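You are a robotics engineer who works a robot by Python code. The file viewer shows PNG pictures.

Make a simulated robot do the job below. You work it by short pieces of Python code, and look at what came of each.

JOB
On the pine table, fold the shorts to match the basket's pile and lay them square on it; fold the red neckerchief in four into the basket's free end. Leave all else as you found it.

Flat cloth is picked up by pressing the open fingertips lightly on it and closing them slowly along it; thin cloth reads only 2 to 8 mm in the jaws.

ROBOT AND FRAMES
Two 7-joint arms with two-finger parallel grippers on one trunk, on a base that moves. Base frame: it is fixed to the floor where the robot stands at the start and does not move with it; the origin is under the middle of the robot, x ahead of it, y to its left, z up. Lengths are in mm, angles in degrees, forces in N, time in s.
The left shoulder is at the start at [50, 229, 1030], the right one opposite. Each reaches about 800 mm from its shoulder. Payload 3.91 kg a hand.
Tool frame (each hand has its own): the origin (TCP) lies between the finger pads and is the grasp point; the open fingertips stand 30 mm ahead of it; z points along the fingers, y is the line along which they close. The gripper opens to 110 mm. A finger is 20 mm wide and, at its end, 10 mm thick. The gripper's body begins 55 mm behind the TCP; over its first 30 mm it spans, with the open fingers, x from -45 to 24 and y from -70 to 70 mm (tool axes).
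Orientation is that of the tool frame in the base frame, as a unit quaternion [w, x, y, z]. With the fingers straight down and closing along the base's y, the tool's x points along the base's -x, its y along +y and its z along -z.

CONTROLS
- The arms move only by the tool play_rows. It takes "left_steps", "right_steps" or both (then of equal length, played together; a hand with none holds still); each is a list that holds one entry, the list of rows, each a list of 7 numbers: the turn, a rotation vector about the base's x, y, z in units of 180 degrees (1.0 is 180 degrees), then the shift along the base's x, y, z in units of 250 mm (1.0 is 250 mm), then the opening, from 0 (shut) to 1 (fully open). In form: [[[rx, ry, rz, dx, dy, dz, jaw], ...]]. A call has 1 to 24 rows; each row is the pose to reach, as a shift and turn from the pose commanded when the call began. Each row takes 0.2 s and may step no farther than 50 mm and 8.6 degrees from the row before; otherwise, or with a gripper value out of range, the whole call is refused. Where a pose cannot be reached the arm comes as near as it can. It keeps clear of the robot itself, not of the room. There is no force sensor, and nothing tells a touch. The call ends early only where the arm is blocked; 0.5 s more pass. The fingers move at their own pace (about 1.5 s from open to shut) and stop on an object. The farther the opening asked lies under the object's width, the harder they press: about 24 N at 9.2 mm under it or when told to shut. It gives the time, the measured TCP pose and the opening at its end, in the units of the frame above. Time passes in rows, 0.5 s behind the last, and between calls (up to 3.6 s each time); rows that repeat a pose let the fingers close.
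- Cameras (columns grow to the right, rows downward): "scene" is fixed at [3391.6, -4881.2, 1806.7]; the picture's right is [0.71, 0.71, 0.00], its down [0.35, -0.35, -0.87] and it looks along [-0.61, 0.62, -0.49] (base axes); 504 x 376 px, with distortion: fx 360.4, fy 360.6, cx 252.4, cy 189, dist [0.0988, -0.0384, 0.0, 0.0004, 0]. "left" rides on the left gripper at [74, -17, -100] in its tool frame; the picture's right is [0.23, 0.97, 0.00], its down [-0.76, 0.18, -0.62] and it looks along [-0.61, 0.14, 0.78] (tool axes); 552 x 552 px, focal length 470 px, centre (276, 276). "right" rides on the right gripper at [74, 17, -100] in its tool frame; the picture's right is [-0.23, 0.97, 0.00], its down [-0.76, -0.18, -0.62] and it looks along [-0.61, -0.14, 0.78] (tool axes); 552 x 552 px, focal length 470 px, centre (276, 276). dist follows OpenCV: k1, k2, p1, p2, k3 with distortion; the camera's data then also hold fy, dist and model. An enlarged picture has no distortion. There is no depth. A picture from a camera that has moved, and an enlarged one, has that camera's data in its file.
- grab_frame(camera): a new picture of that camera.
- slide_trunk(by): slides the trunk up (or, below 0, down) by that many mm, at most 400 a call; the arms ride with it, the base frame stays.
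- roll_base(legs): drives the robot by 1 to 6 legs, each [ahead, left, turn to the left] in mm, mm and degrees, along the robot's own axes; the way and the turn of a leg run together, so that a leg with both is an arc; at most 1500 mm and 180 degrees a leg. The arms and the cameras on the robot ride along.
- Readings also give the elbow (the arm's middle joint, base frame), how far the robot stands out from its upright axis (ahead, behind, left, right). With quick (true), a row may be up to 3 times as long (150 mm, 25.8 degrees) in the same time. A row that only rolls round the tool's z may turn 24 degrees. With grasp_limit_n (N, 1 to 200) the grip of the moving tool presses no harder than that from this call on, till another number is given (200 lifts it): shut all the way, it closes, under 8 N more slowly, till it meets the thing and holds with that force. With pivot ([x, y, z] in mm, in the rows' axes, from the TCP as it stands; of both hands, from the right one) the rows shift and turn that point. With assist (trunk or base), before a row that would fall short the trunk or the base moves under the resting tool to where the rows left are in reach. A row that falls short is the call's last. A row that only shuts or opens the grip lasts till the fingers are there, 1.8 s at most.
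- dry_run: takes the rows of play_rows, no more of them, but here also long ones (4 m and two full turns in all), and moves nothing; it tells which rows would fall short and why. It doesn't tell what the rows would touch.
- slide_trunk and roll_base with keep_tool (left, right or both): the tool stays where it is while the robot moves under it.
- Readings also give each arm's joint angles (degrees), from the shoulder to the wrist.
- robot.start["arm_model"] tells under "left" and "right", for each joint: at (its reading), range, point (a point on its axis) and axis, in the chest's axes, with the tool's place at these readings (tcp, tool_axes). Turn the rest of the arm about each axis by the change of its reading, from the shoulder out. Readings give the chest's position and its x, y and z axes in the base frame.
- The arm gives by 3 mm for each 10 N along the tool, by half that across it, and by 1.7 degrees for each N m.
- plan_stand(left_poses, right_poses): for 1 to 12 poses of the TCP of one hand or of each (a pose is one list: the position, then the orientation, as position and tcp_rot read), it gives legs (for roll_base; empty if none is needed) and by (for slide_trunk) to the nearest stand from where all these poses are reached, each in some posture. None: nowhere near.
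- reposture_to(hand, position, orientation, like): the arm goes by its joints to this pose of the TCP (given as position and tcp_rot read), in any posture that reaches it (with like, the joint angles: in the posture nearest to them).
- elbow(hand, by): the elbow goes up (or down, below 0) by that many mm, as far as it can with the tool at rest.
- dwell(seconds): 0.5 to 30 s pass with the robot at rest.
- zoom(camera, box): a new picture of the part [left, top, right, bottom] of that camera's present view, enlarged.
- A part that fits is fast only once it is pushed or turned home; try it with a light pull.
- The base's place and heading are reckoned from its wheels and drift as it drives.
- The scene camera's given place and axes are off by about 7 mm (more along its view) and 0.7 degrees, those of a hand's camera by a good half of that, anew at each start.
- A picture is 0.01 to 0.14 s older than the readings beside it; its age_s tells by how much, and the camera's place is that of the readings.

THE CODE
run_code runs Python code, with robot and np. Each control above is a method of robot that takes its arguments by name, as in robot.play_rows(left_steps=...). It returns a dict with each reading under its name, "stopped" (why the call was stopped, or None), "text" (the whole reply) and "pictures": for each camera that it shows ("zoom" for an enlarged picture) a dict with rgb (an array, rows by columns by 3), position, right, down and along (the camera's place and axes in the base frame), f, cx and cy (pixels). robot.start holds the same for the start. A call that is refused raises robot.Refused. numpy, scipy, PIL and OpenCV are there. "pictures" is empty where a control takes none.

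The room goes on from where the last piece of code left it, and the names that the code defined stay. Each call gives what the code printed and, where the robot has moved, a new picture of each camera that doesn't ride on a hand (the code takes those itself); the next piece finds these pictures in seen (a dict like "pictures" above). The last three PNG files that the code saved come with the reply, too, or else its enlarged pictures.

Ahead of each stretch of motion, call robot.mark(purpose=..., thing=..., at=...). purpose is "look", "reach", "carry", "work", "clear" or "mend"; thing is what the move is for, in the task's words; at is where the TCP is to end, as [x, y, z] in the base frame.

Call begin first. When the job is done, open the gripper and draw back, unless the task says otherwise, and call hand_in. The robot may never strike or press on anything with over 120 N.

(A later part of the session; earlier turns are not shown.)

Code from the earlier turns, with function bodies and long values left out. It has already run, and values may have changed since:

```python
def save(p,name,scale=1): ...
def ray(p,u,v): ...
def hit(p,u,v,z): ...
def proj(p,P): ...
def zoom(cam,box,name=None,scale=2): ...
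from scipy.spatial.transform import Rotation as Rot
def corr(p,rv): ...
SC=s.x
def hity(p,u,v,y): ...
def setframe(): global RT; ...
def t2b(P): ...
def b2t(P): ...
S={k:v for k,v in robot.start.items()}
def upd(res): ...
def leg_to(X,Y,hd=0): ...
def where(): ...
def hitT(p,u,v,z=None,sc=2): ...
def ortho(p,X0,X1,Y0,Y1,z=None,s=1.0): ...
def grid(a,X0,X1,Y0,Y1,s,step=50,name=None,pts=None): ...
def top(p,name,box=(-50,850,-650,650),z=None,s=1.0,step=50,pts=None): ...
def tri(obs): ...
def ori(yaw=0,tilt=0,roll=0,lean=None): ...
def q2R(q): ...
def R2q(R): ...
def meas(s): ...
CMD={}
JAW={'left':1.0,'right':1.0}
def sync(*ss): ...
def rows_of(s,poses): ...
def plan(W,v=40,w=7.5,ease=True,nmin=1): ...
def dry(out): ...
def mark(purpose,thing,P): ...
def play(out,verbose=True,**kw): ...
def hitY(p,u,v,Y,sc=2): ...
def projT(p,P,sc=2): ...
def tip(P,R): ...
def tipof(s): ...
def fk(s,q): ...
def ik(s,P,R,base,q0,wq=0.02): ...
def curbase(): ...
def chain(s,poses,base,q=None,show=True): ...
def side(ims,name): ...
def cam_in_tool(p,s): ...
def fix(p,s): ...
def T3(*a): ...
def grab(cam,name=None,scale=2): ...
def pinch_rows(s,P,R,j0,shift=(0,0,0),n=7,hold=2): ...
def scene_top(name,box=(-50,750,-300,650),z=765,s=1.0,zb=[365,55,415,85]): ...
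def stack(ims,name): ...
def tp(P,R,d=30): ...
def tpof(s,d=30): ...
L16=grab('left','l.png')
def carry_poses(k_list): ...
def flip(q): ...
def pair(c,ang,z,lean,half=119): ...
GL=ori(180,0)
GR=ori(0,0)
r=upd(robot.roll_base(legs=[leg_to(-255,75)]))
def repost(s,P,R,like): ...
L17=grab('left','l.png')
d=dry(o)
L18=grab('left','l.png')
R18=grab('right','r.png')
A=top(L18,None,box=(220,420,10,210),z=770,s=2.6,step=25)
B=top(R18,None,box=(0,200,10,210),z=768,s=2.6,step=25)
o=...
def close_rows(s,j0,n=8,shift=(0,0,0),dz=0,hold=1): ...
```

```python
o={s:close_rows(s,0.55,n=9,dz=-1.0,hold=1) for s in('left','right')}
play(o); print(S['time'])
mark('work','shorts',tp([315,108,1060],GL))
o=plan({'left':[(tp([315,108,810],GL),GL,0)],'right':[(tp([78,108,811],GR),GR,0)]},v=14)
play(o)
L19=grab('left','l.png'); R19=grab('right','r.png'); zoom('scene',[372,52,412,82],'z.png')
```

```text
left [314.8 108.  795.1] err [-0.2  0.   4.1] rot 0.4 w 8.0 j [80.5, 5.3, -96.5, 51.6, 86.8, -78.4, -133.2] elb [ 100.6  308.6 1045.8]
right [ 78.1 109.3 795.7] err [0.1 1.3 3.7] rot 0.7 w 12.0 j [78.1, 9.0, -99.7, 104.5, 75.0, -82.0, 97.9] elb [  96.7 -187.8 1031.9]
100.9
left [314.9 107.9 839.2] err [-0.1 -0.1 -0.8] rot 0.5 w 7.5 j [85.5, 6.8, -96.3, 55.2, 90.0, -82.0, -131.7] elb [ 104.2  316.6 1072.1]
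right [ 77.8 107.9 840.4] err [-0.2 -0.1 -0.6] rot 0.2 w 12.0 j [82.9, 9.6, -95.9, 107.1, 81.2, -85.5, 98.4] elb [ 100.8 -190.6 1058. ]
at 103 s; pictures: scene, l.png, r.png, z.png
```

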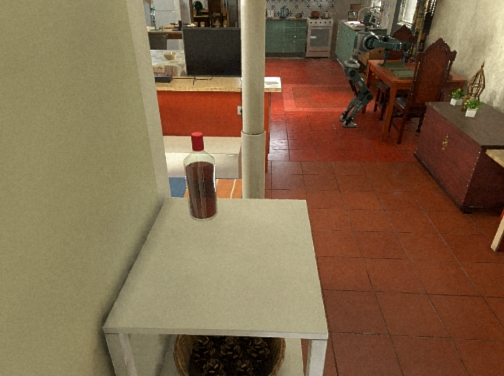

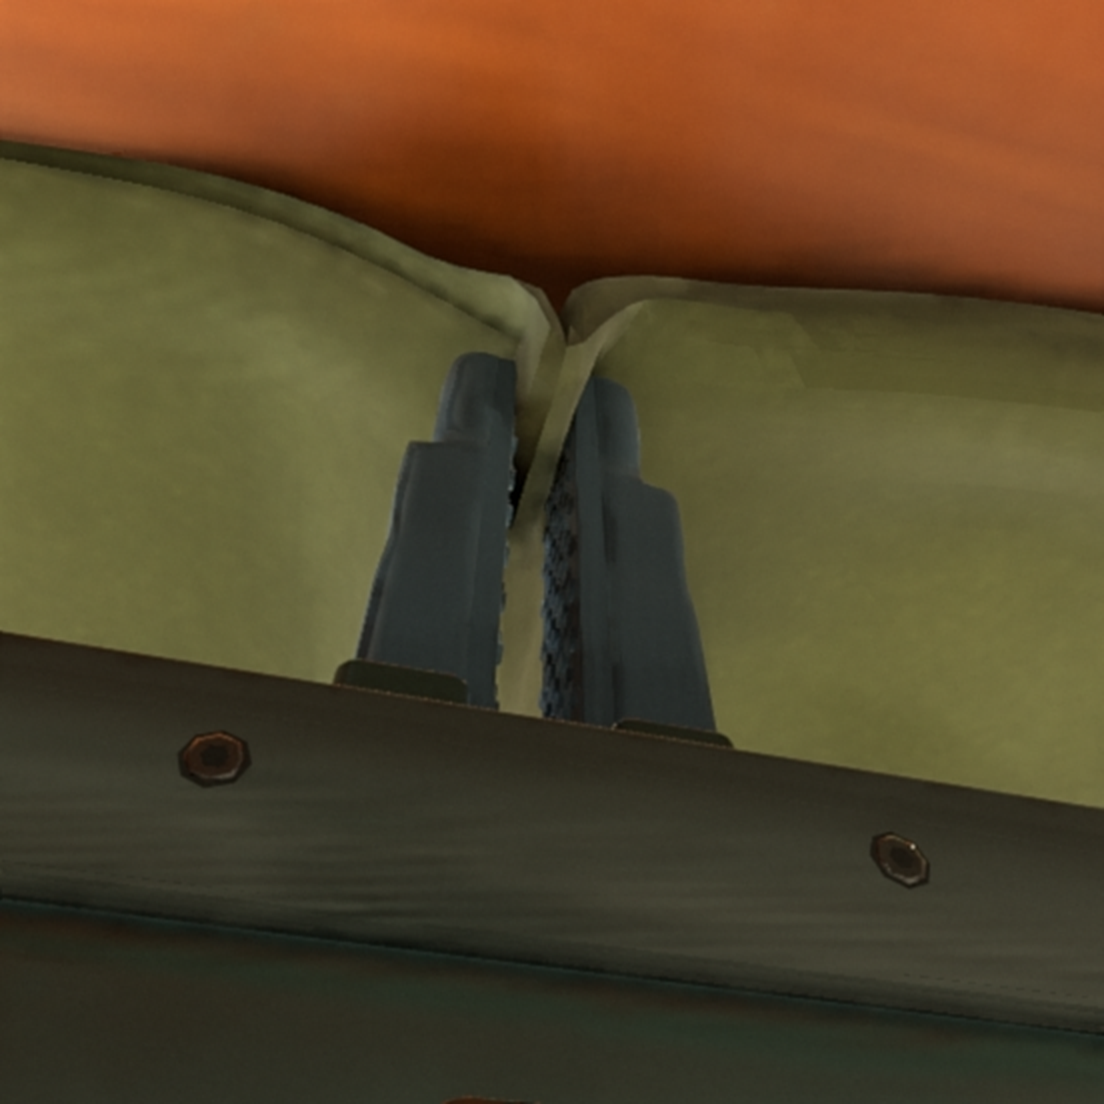

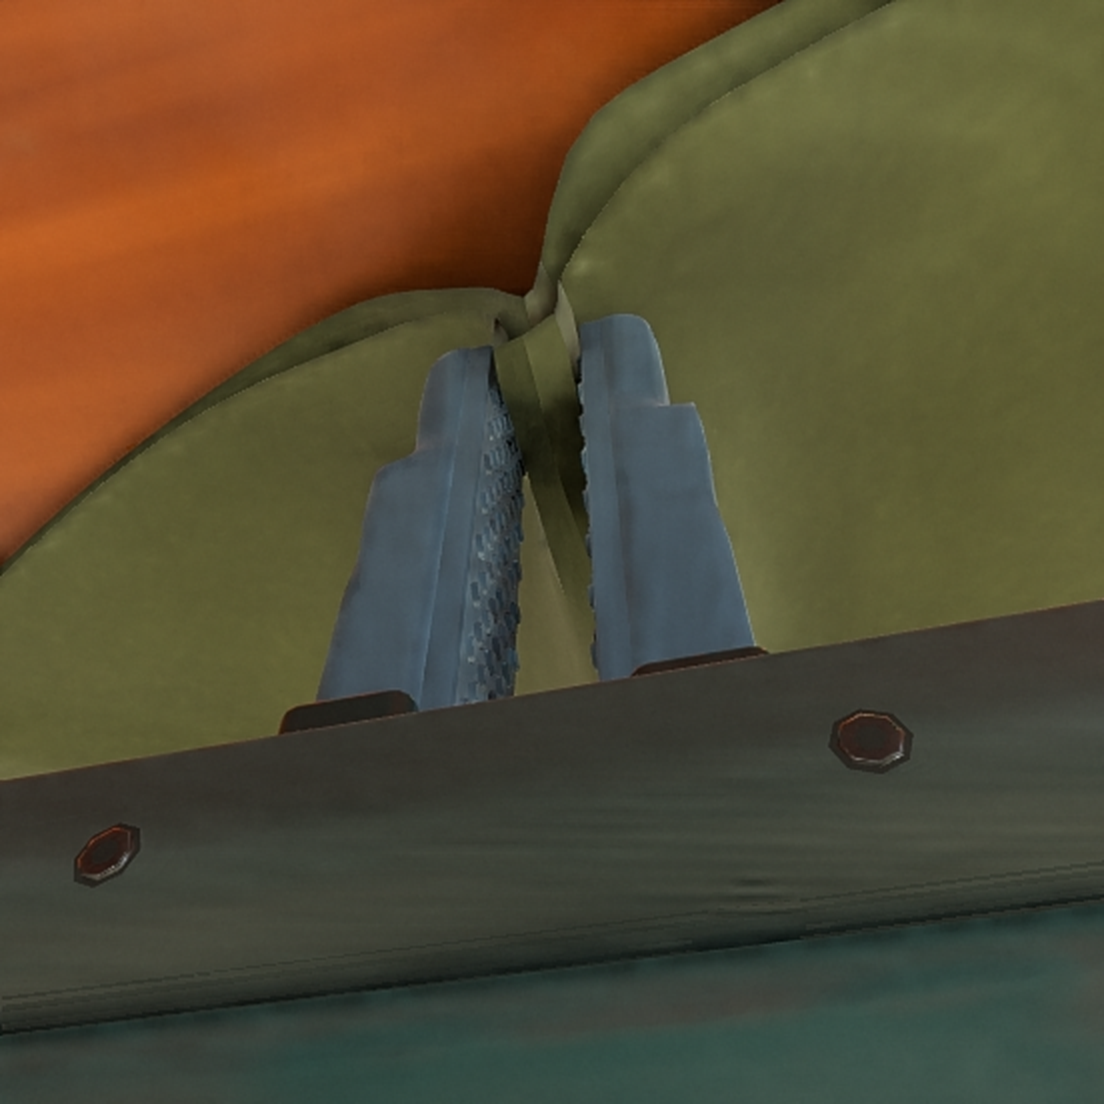

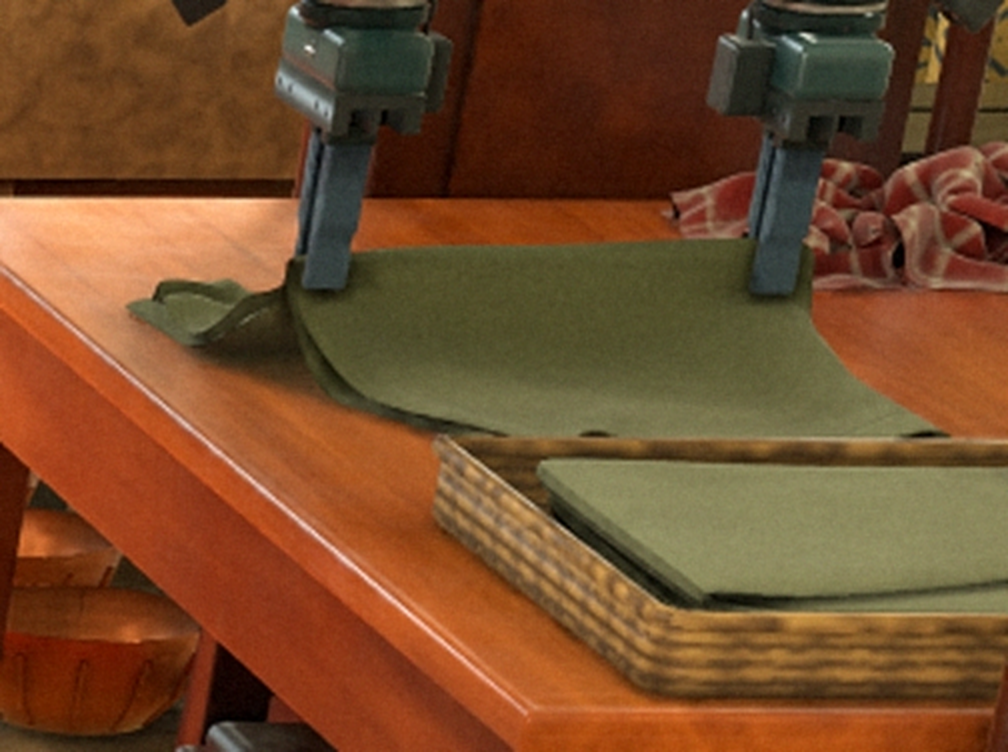

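```python
H=119
def pairplan(seq,**kw):
    W={'left':[p[0] for p in seq],'right':[p[1] for p in seq]}
    return plan(W,**kw)
seq=[pair((196.5,108),0,900,0),pair((200,105),0,1010,0),pair((215,90),15,1055,3),pair((240,60),35,1072,8),pair((265,25),55,1080,13),pair((295,-10),75,1085,17),pair((320,-35),90,1085,20)]
o=pairplan(seq,v=38,w=6)
print([round(float(np.linalg.norm((a[0]+30*a[1].as_matrix()[:,2])-(b[0]+30*b[1].as_matrix()[:,2]))),1) for a,b in zip(o['left'],o['right'])])
d=dry(o)
mark('carry','shorts',pair((105,-385),90,815,48)[0][0])
if 'every row' in d['text']: play(o)
L20=grab('left','l.png'); R20=grab('right','r.png'); z20=corr(zoom('scene',[360,22,440,82],'z.png'),SC)
```

```text
[237.3, 237.7, 238.1, 238.2, 238.1, 237.9, 237.2, 237.9, 237.7, 237.5, 237.8, 238.0, 237.7, 237.4, 237.7, 238.4, 238.2, 237.9, 238.1, 238.2, 238.0, 238.0]
22 rows; every row is in reach
left [ 309.7   84.2 1112.4] err [-0.   0.2 -0.8] rot 0.4 w 6.8 j [113.6, 8.3, -90.9, 65.4, 93.3, -91.3, -33.1] elb [  78.6  324.5 1223.2]
right [ 309.1 -154.2 1112.9] err [-0.6 -0.2 -0.3] rot 0.3 w 9.5 j [115.2, 39.5, -93.2, 81.5, 94.0, -90.7, -47.7] elb [  23.7 -339.8 1206.1]
at 109 s; pictures: scene, l.png, r.png, z.png
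```

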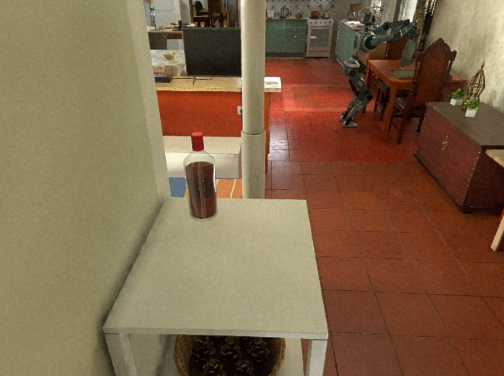

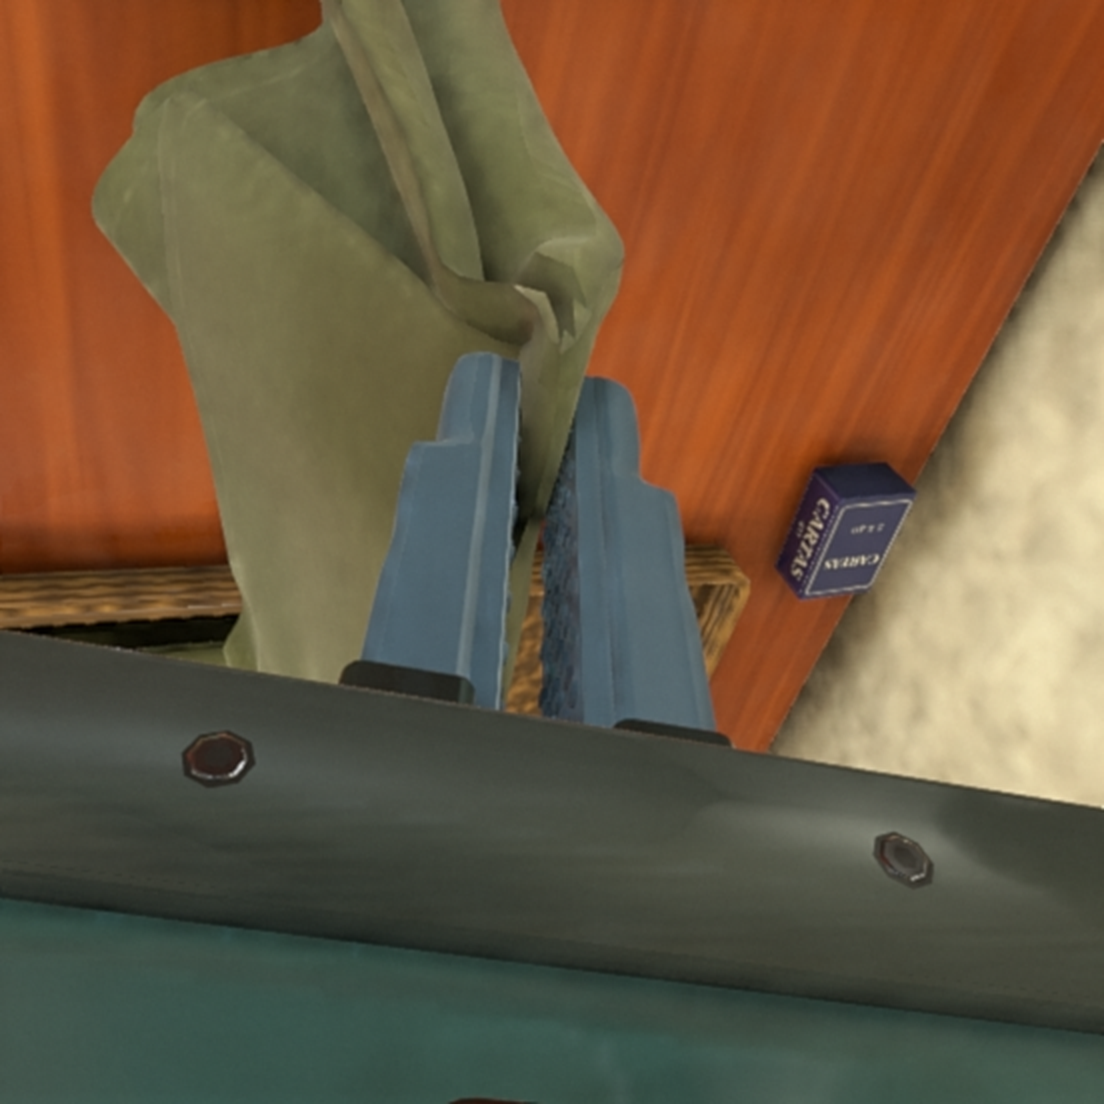

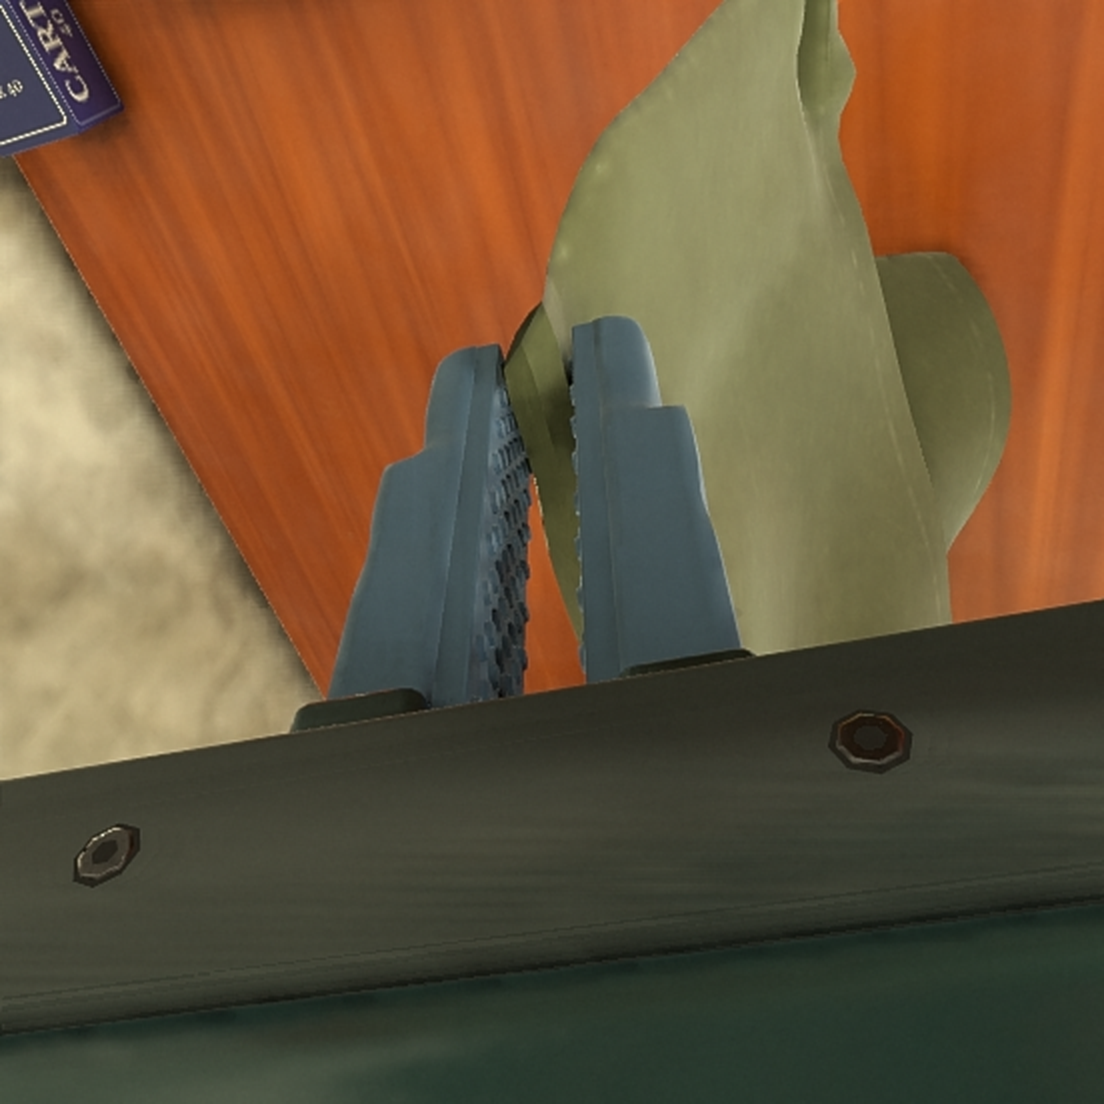

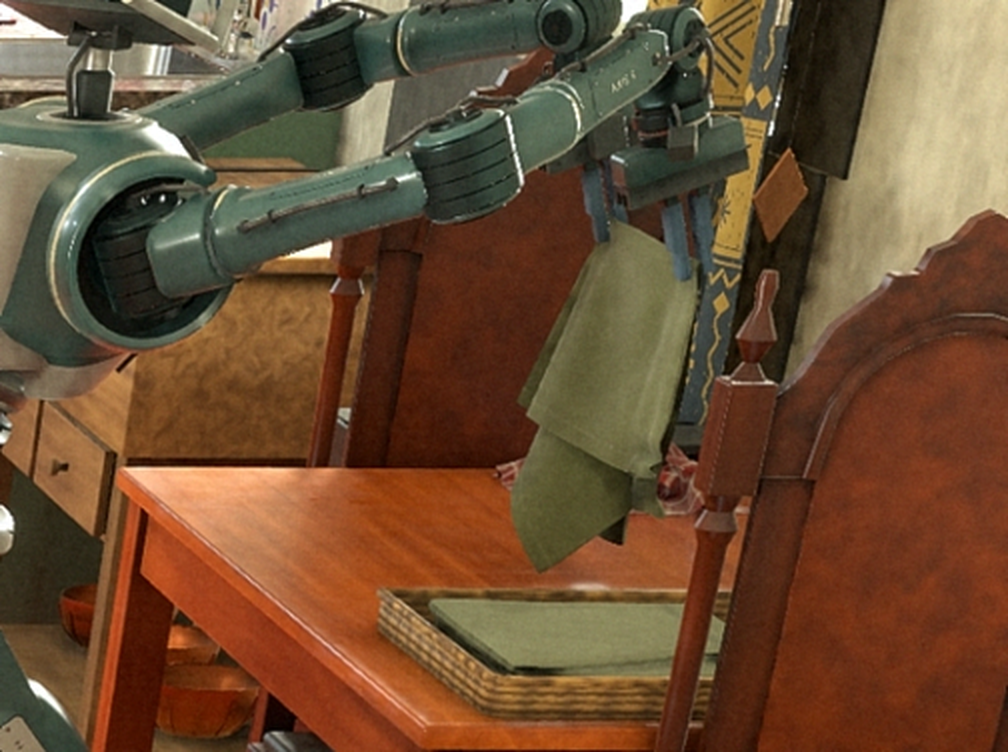

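```python
z21=corr(zoom('scene',[385,36,435,73],'z.png'),SC)
for u,v,Y in[(543,570,0),(543,570,100),(620,543,-50),(520,405,100),(640,478,-170)]: print((u,v),hitY(z20,u,v,Y))
print(tpof('left'),tpof('right'), [projT(z20,tpof(s)) for s in('left','right')])
zoom('left',[20,0,340,320],'l.png'); zoom('right',[220,0,540,320],'r.png')
```

```text
(543, 570) [289.    0.  767.8]
(543, 570) [325.8 100.  746.9]
(620, 543) [343.6 -50.  804.6]
(520, 405) [270.4 100.  913.6]
(640, 478) [ 304.9 -170.   891.4]
[ 320.    84.3 1084.2] [ 319.4 -154.2 1084.7] [(np.float64(606.0621936540151), np.float64(231.6128760772633)), (np.float64(689.6188006713562), np.float64(267.8007158706612))]
at 111 s; pictures: z.png, l.png, r.png
```

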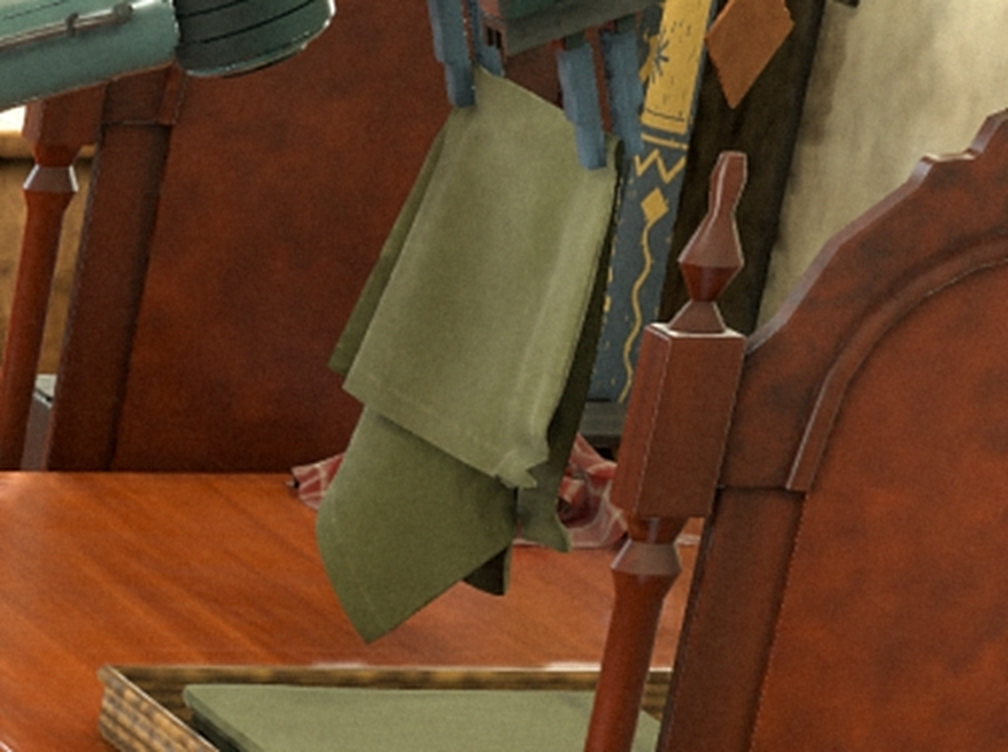

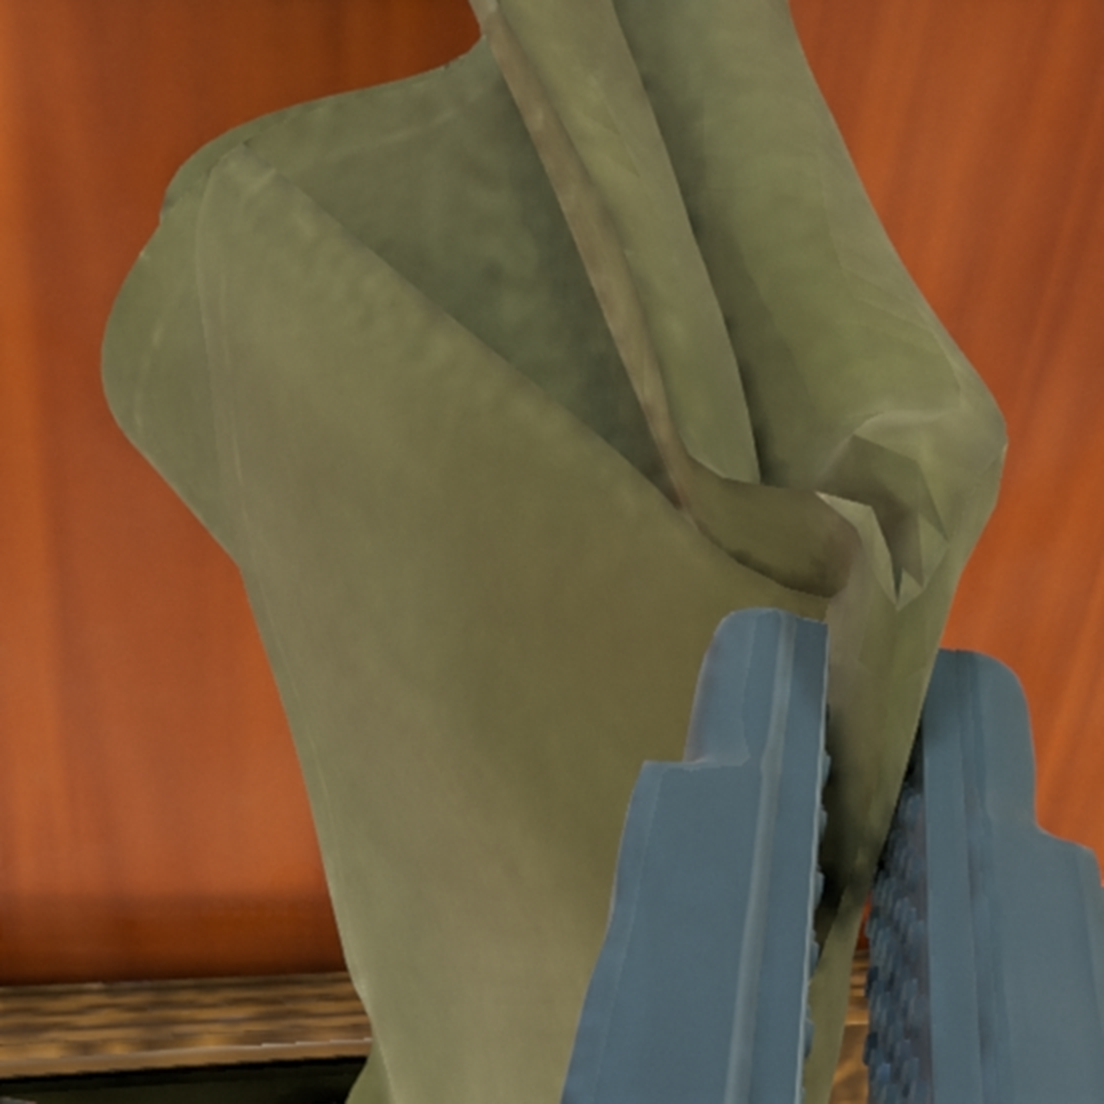

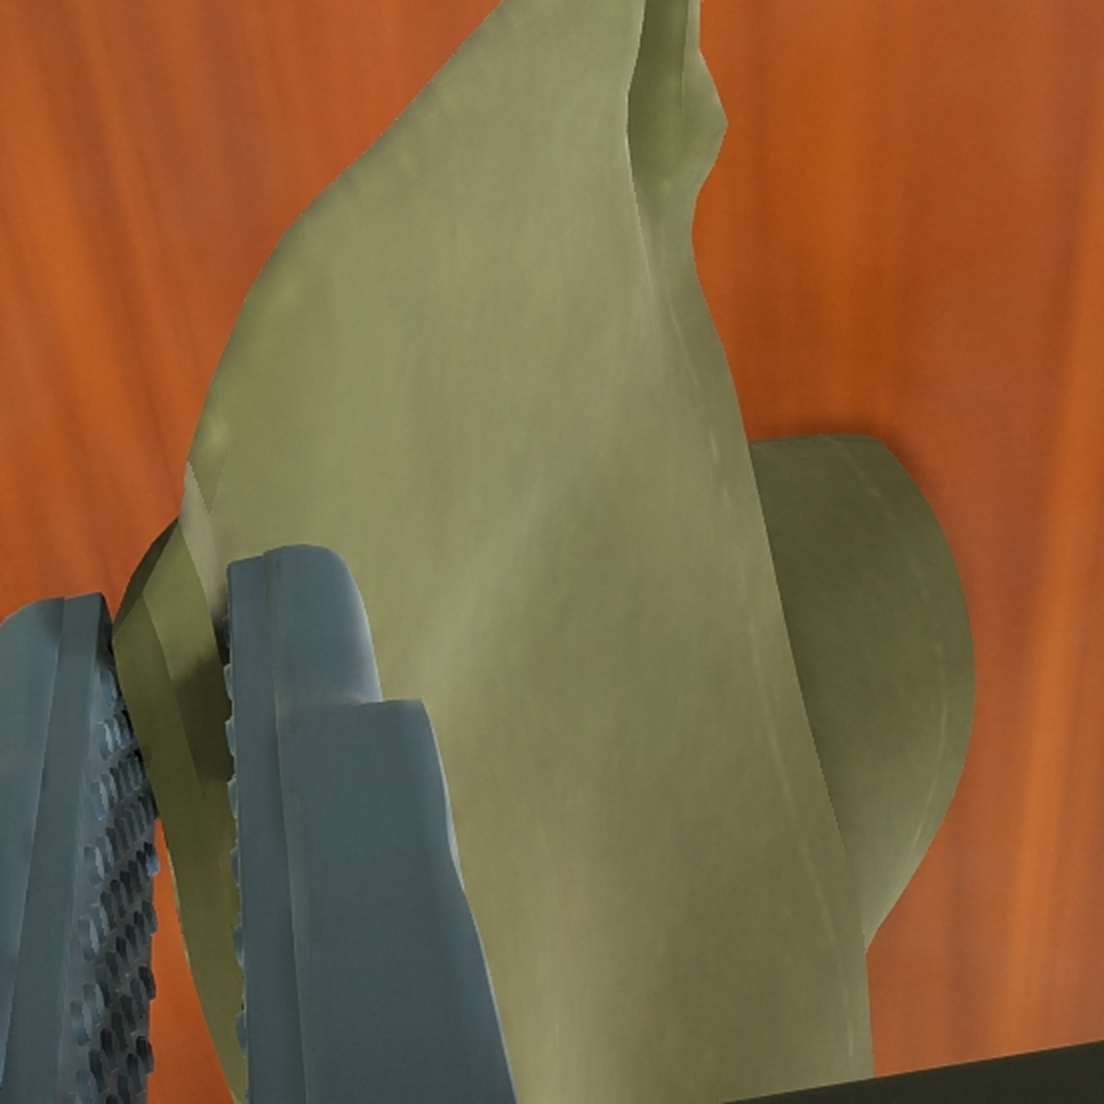

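```python
seq=[pair((325,-30),90,1035,20),pair((315,40),90,1000,20),pair((280,115),90,965,22)]
o=pairplan(seq,v=26,w=6)
d=dry(o)
mark('mend','shorts',pair((120,185),90,800,30)[0][0])
if 'every row' in d['text']: play(o)
L22=grab('left','l.png'); R22=grab('right','r.png'); z22=corr(zoom('scene',[372,38,432,83],'z.png'),SC)
```

```text
10 rows; every row is in reach
left [268.9 233.8 992.5] err [ 0.1 -0.2 -0.3] rot 0.4 w 6.8 j [106.0, 40.4, -97.8, 101.9, 83.3, -79.7, -27.8] elb [  34.8  485.2 1163.9]
right [267.7  -3.8 992.8] err [-1.1  0.2 -0. ] rot 0.2 w 9.5 j [105.7, 26.4, -97.3, 96.7, 83.1, -80.5, -18.8] elb [  72.2 -278.1 1174. ]
at 114 s; pictures: scene, l.png, r.png, z.png
```

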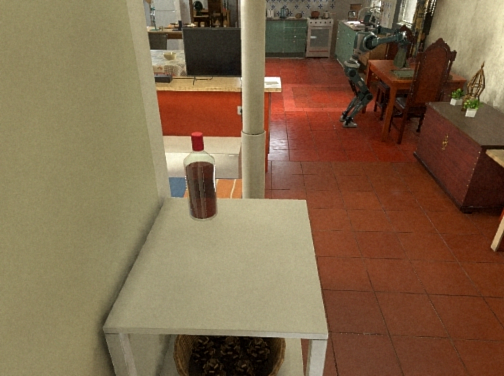

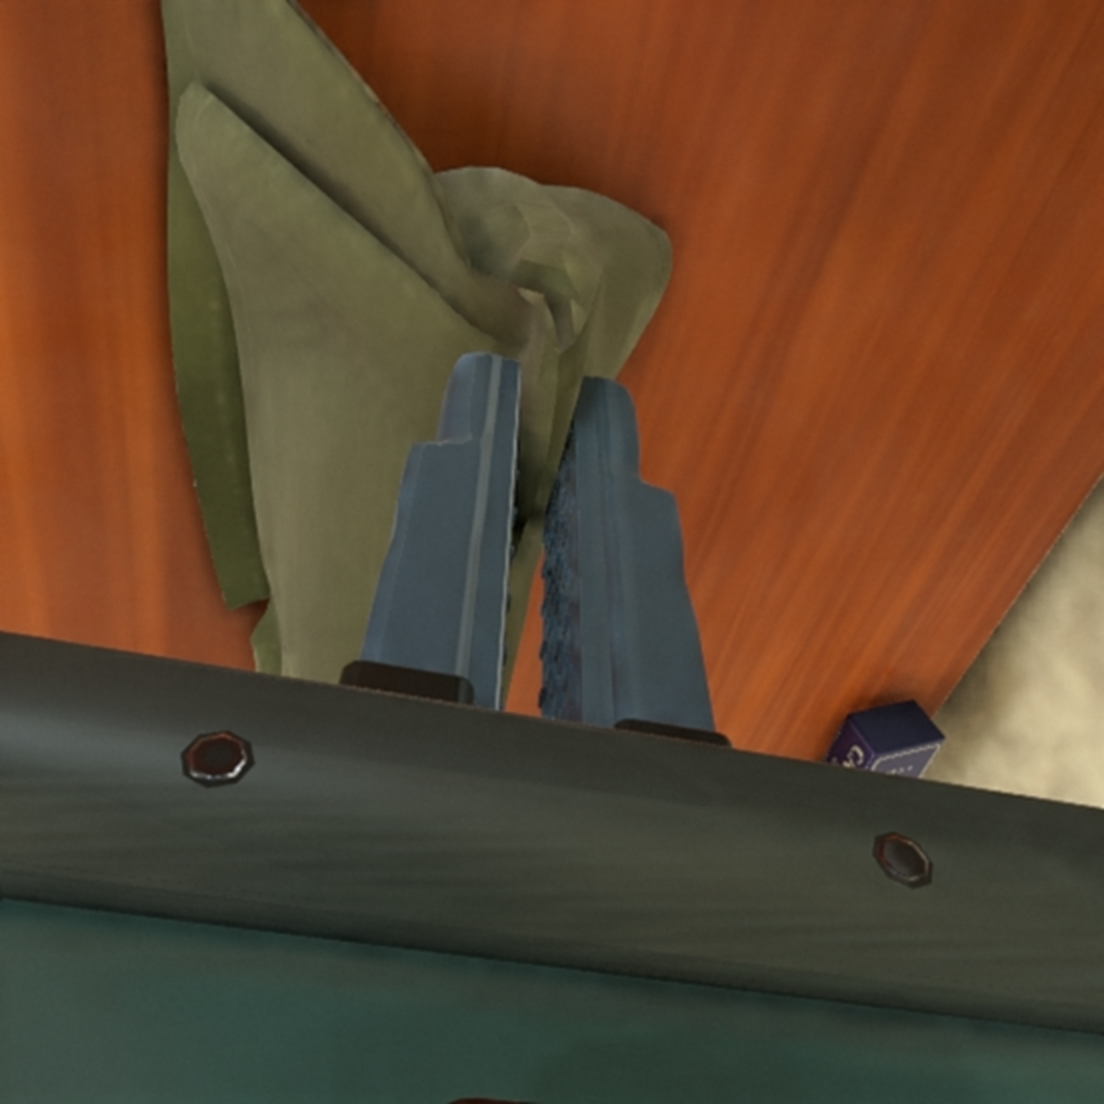

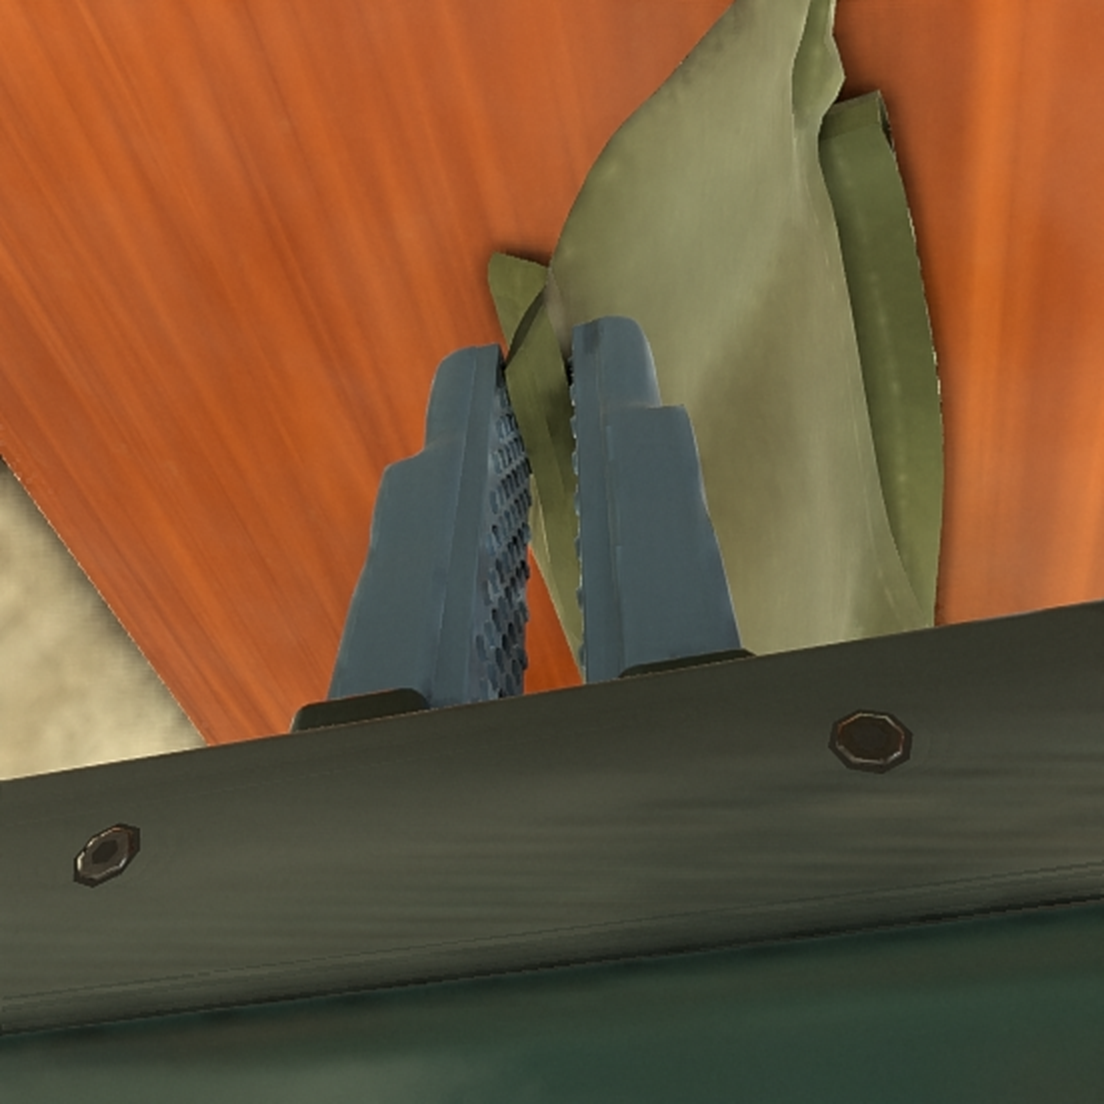

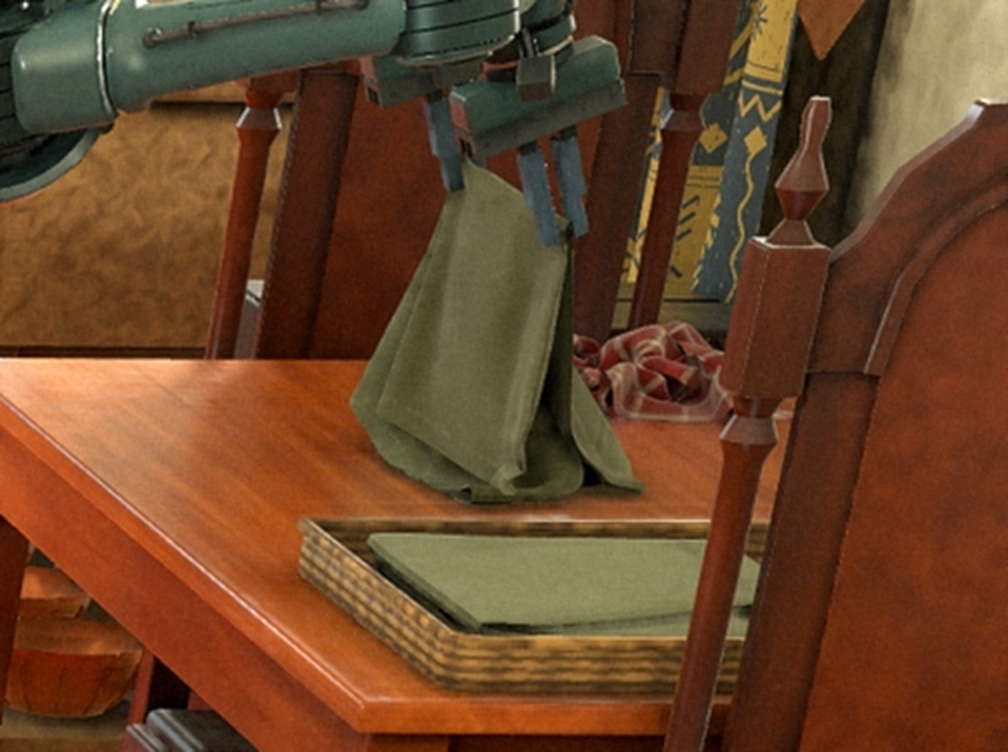

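```python
seq=[pair((225,160),90,910,25),pair((165,185),90,850,28),pair((125,190),90,812,30)]
o=pairplan(seq,v=28,w=6)
d=dry(o)
if 'every row' in d['text']: play(o)
zoom('scene',[372,45,422,82],'z.png')
def then(o,W,**kw):
    c=dict(CMD); j=dict(JAW)
    for s in o: CMD[s]=(np.array(o[s][-1][0]),o[s][-1][1]); JAW[s]=o[s][-1][2]
    o2=plan(W,**kw); CMD.update(c); JAW.update(j)
    return {s:o[s]+o2[s] for s in o}
o={s:[(CMD[s][0]+[-k,0,2*k],CMD[s][1],j) for k,j in((1,0.2),(2,0.32),(4,0.42))] for s in('left','right')}
o=then(o,{'left':[(CMD['left'][0]+[0,0,70],ori(-80,0,lean=(15,0)),0.6),([150,310,1050],ori(-10,0),0.9)],'right':[(CMD['right'][0]+[0,0,70],ori(80,0,lean=(15,0)),0.6),([190,90,1050],ori(10,0),0.9)]},v=[28,40],w=8)
d=dry(o)
if 'every row' in d['text']: play(o)
L23=grab('left','l.png'); R23=grab('right','r.png')
bx=(50,480,-100,450)
A=top(L23,None,box=bx,z=770,s=1.5); B=top(R23,None,box=bx,z=770,s=1.5); stack([A,B],'t.png')
```

```text
10 rows; every row is in reach
left [110.2 308.9 837.6] err [ 0.2 -0.1 -0.4] rot 0.3 w 6.8 j [88.0, 68.8, -113.2, 141.1, 38.9, -69.9, -5.6] elb [ -77.3  582.  1086. ]
right [109.2  71.1 838.3] err [-0.8  0.1  0.3] rot 0.2 w 4.2 j [92.8, 10.7, -111.9, 121.9, 53.0, -83.6, 28.8] elb [ 103.2 -197.  1106.1]
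16 rows; every row is in reach
left [ 150.3  310.1 1050.1] err [0.3 0.1 0.1] rot 0.2 w 99.2 j [116.5, 55.1, -95.9, 109.8, 109.9, -99.8, 45.4] elb [ -31.5  543.2 1182.8]
right [ 188.7   89.9 1049.6] err [-1.3 -0.1 -0.4] rot 0.1 w 99.0 j [106.6, 9.4, -85.8, 82.0, 105.4, -99.0, 64.4] elb [  91.  -189.4 1187.8]
at 122 s; pictures: scene, l.png, r.png, t.png
```

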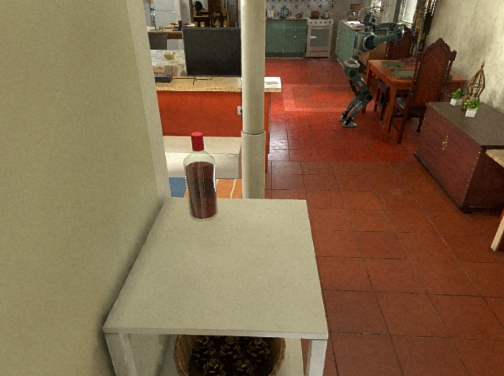

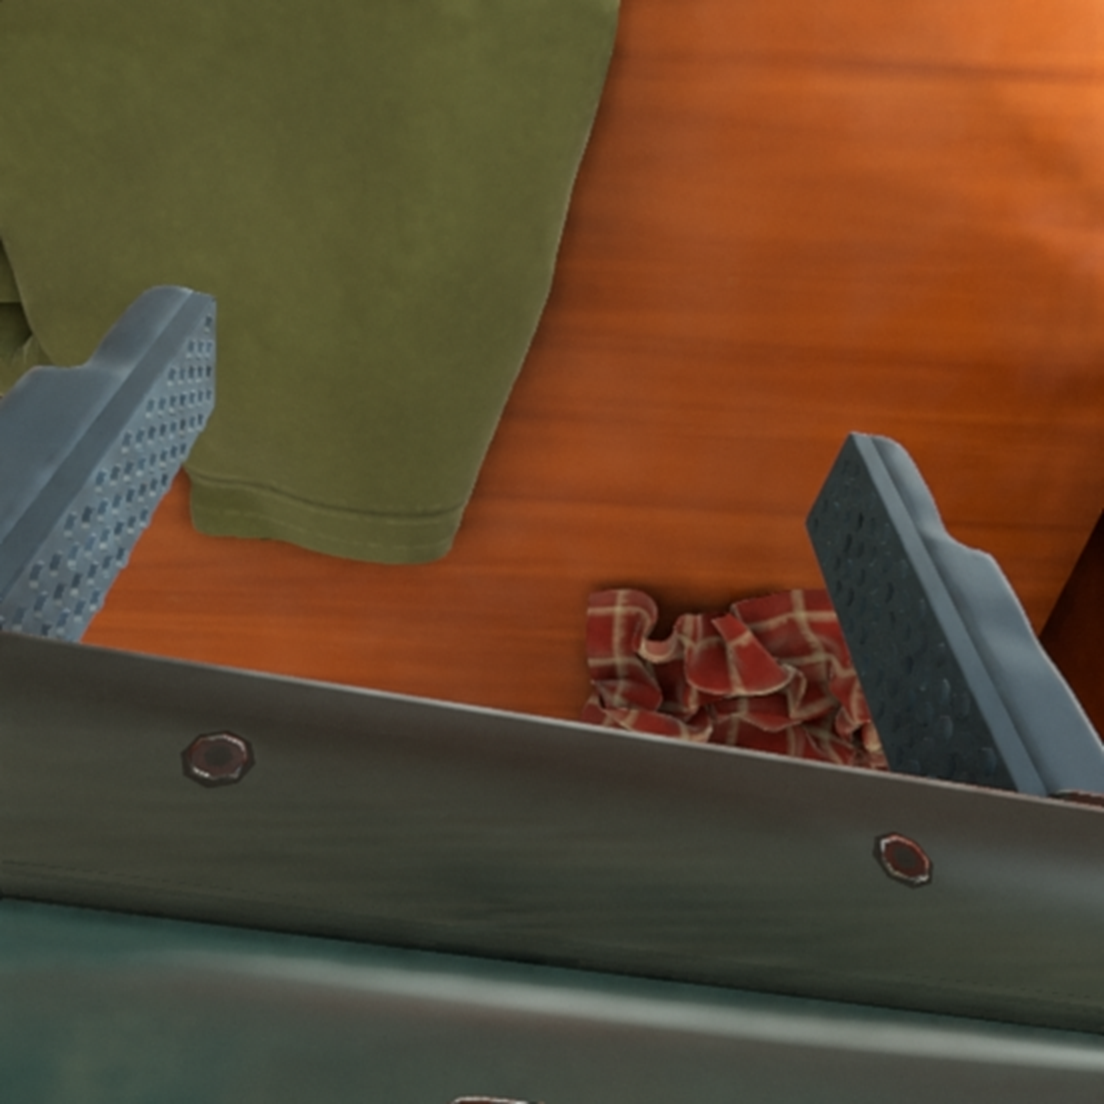

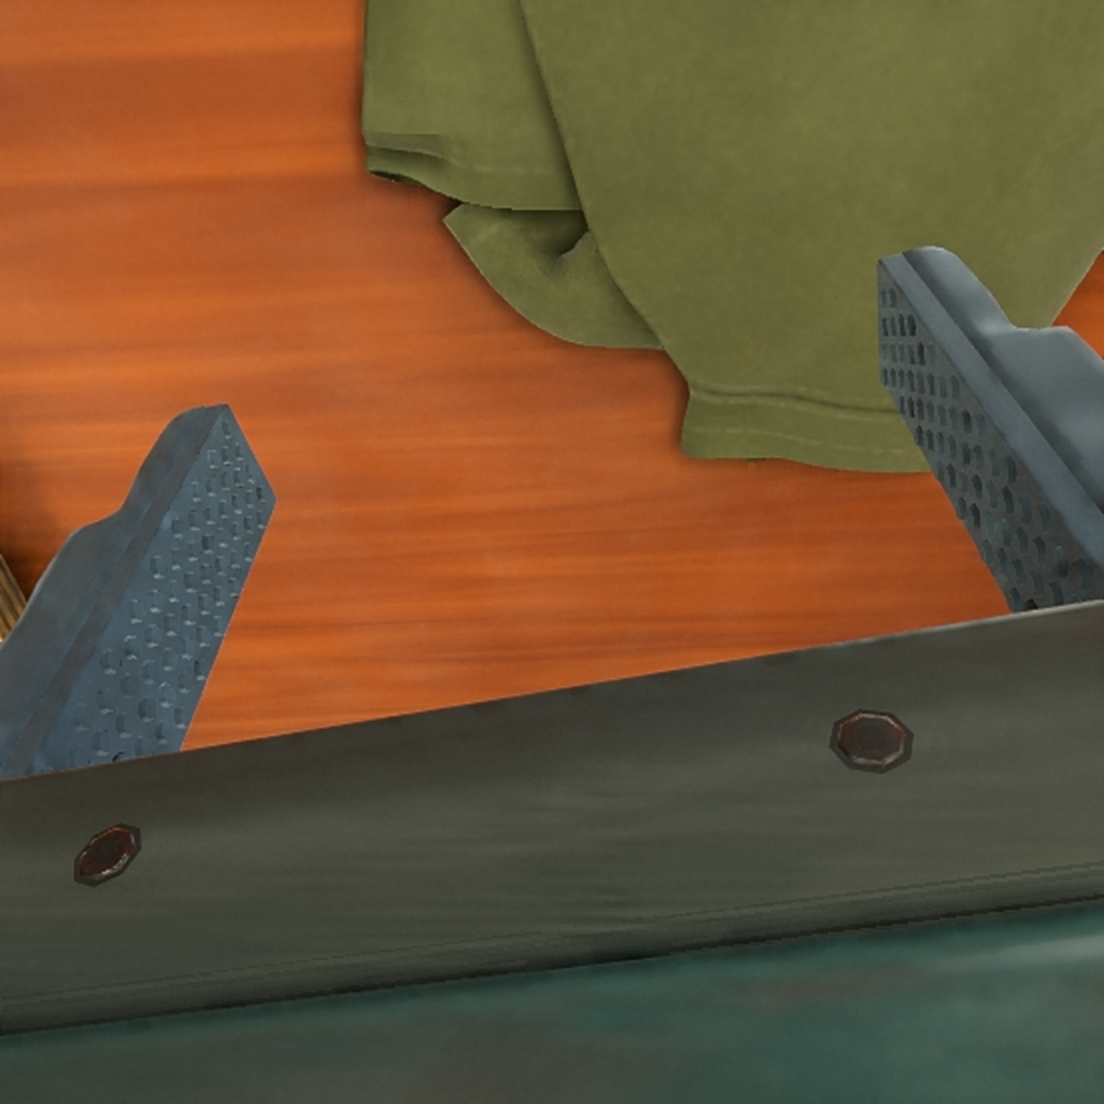

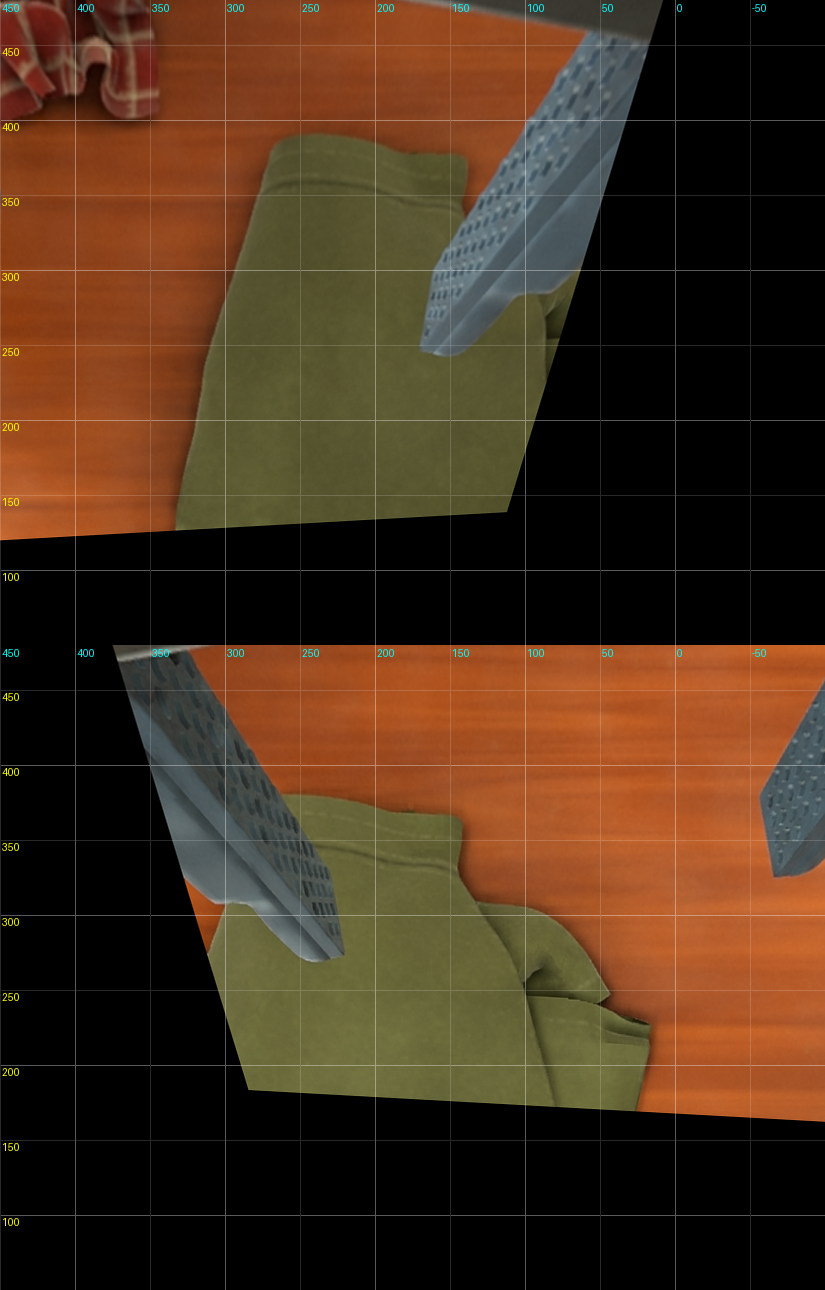

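```python
print(tri([(L23,194,530),(R23,682,452)]))
GL=ori(90,0)
o=plan({'left':[([290,220,930],ori(50,0),0.7),(tp([345,153,815],GL),GL,0.5)],'right':[([220,-30,1000],ori(45,0),0.8),([260,-90,980],ori(80,0),0.6)]},v=40,w=8)
d=dry(o)
mark('mend','shorts',tp([345,153,763],GL))
if 'every row' in d['text']: play(o)
L24=grab('left','l.png'); R24=grab('right','r.png')
top(L24,'t.png',box=(250,450,70,300),z=768,s=3.5,step=25)
```

```text
(array([362.1, 142.5, 779. ]), [4.3, 4.3])
14 rows; every row is in reach
left [344.6 152.9 845.2] err [-0.4 -0.1  0.2] rot 0.2 w 55.5 j [89.9, 7.9, -106.0, 48.2, 100.7, -78.2, 129.1] elb [ 104.1  323.6 1093. ]
right [259.1 -90.3 979.9] err [-0.9 -0.3 -0.1] rot 0.2 w 65.8 j [96.8, 33.9, -87.2, 85.7, 95.2, -96.9, -27.7] elb [  62.  -314.1 1131.9]
at 125 s; pictures: scene, l.png, r.png, t.png
```

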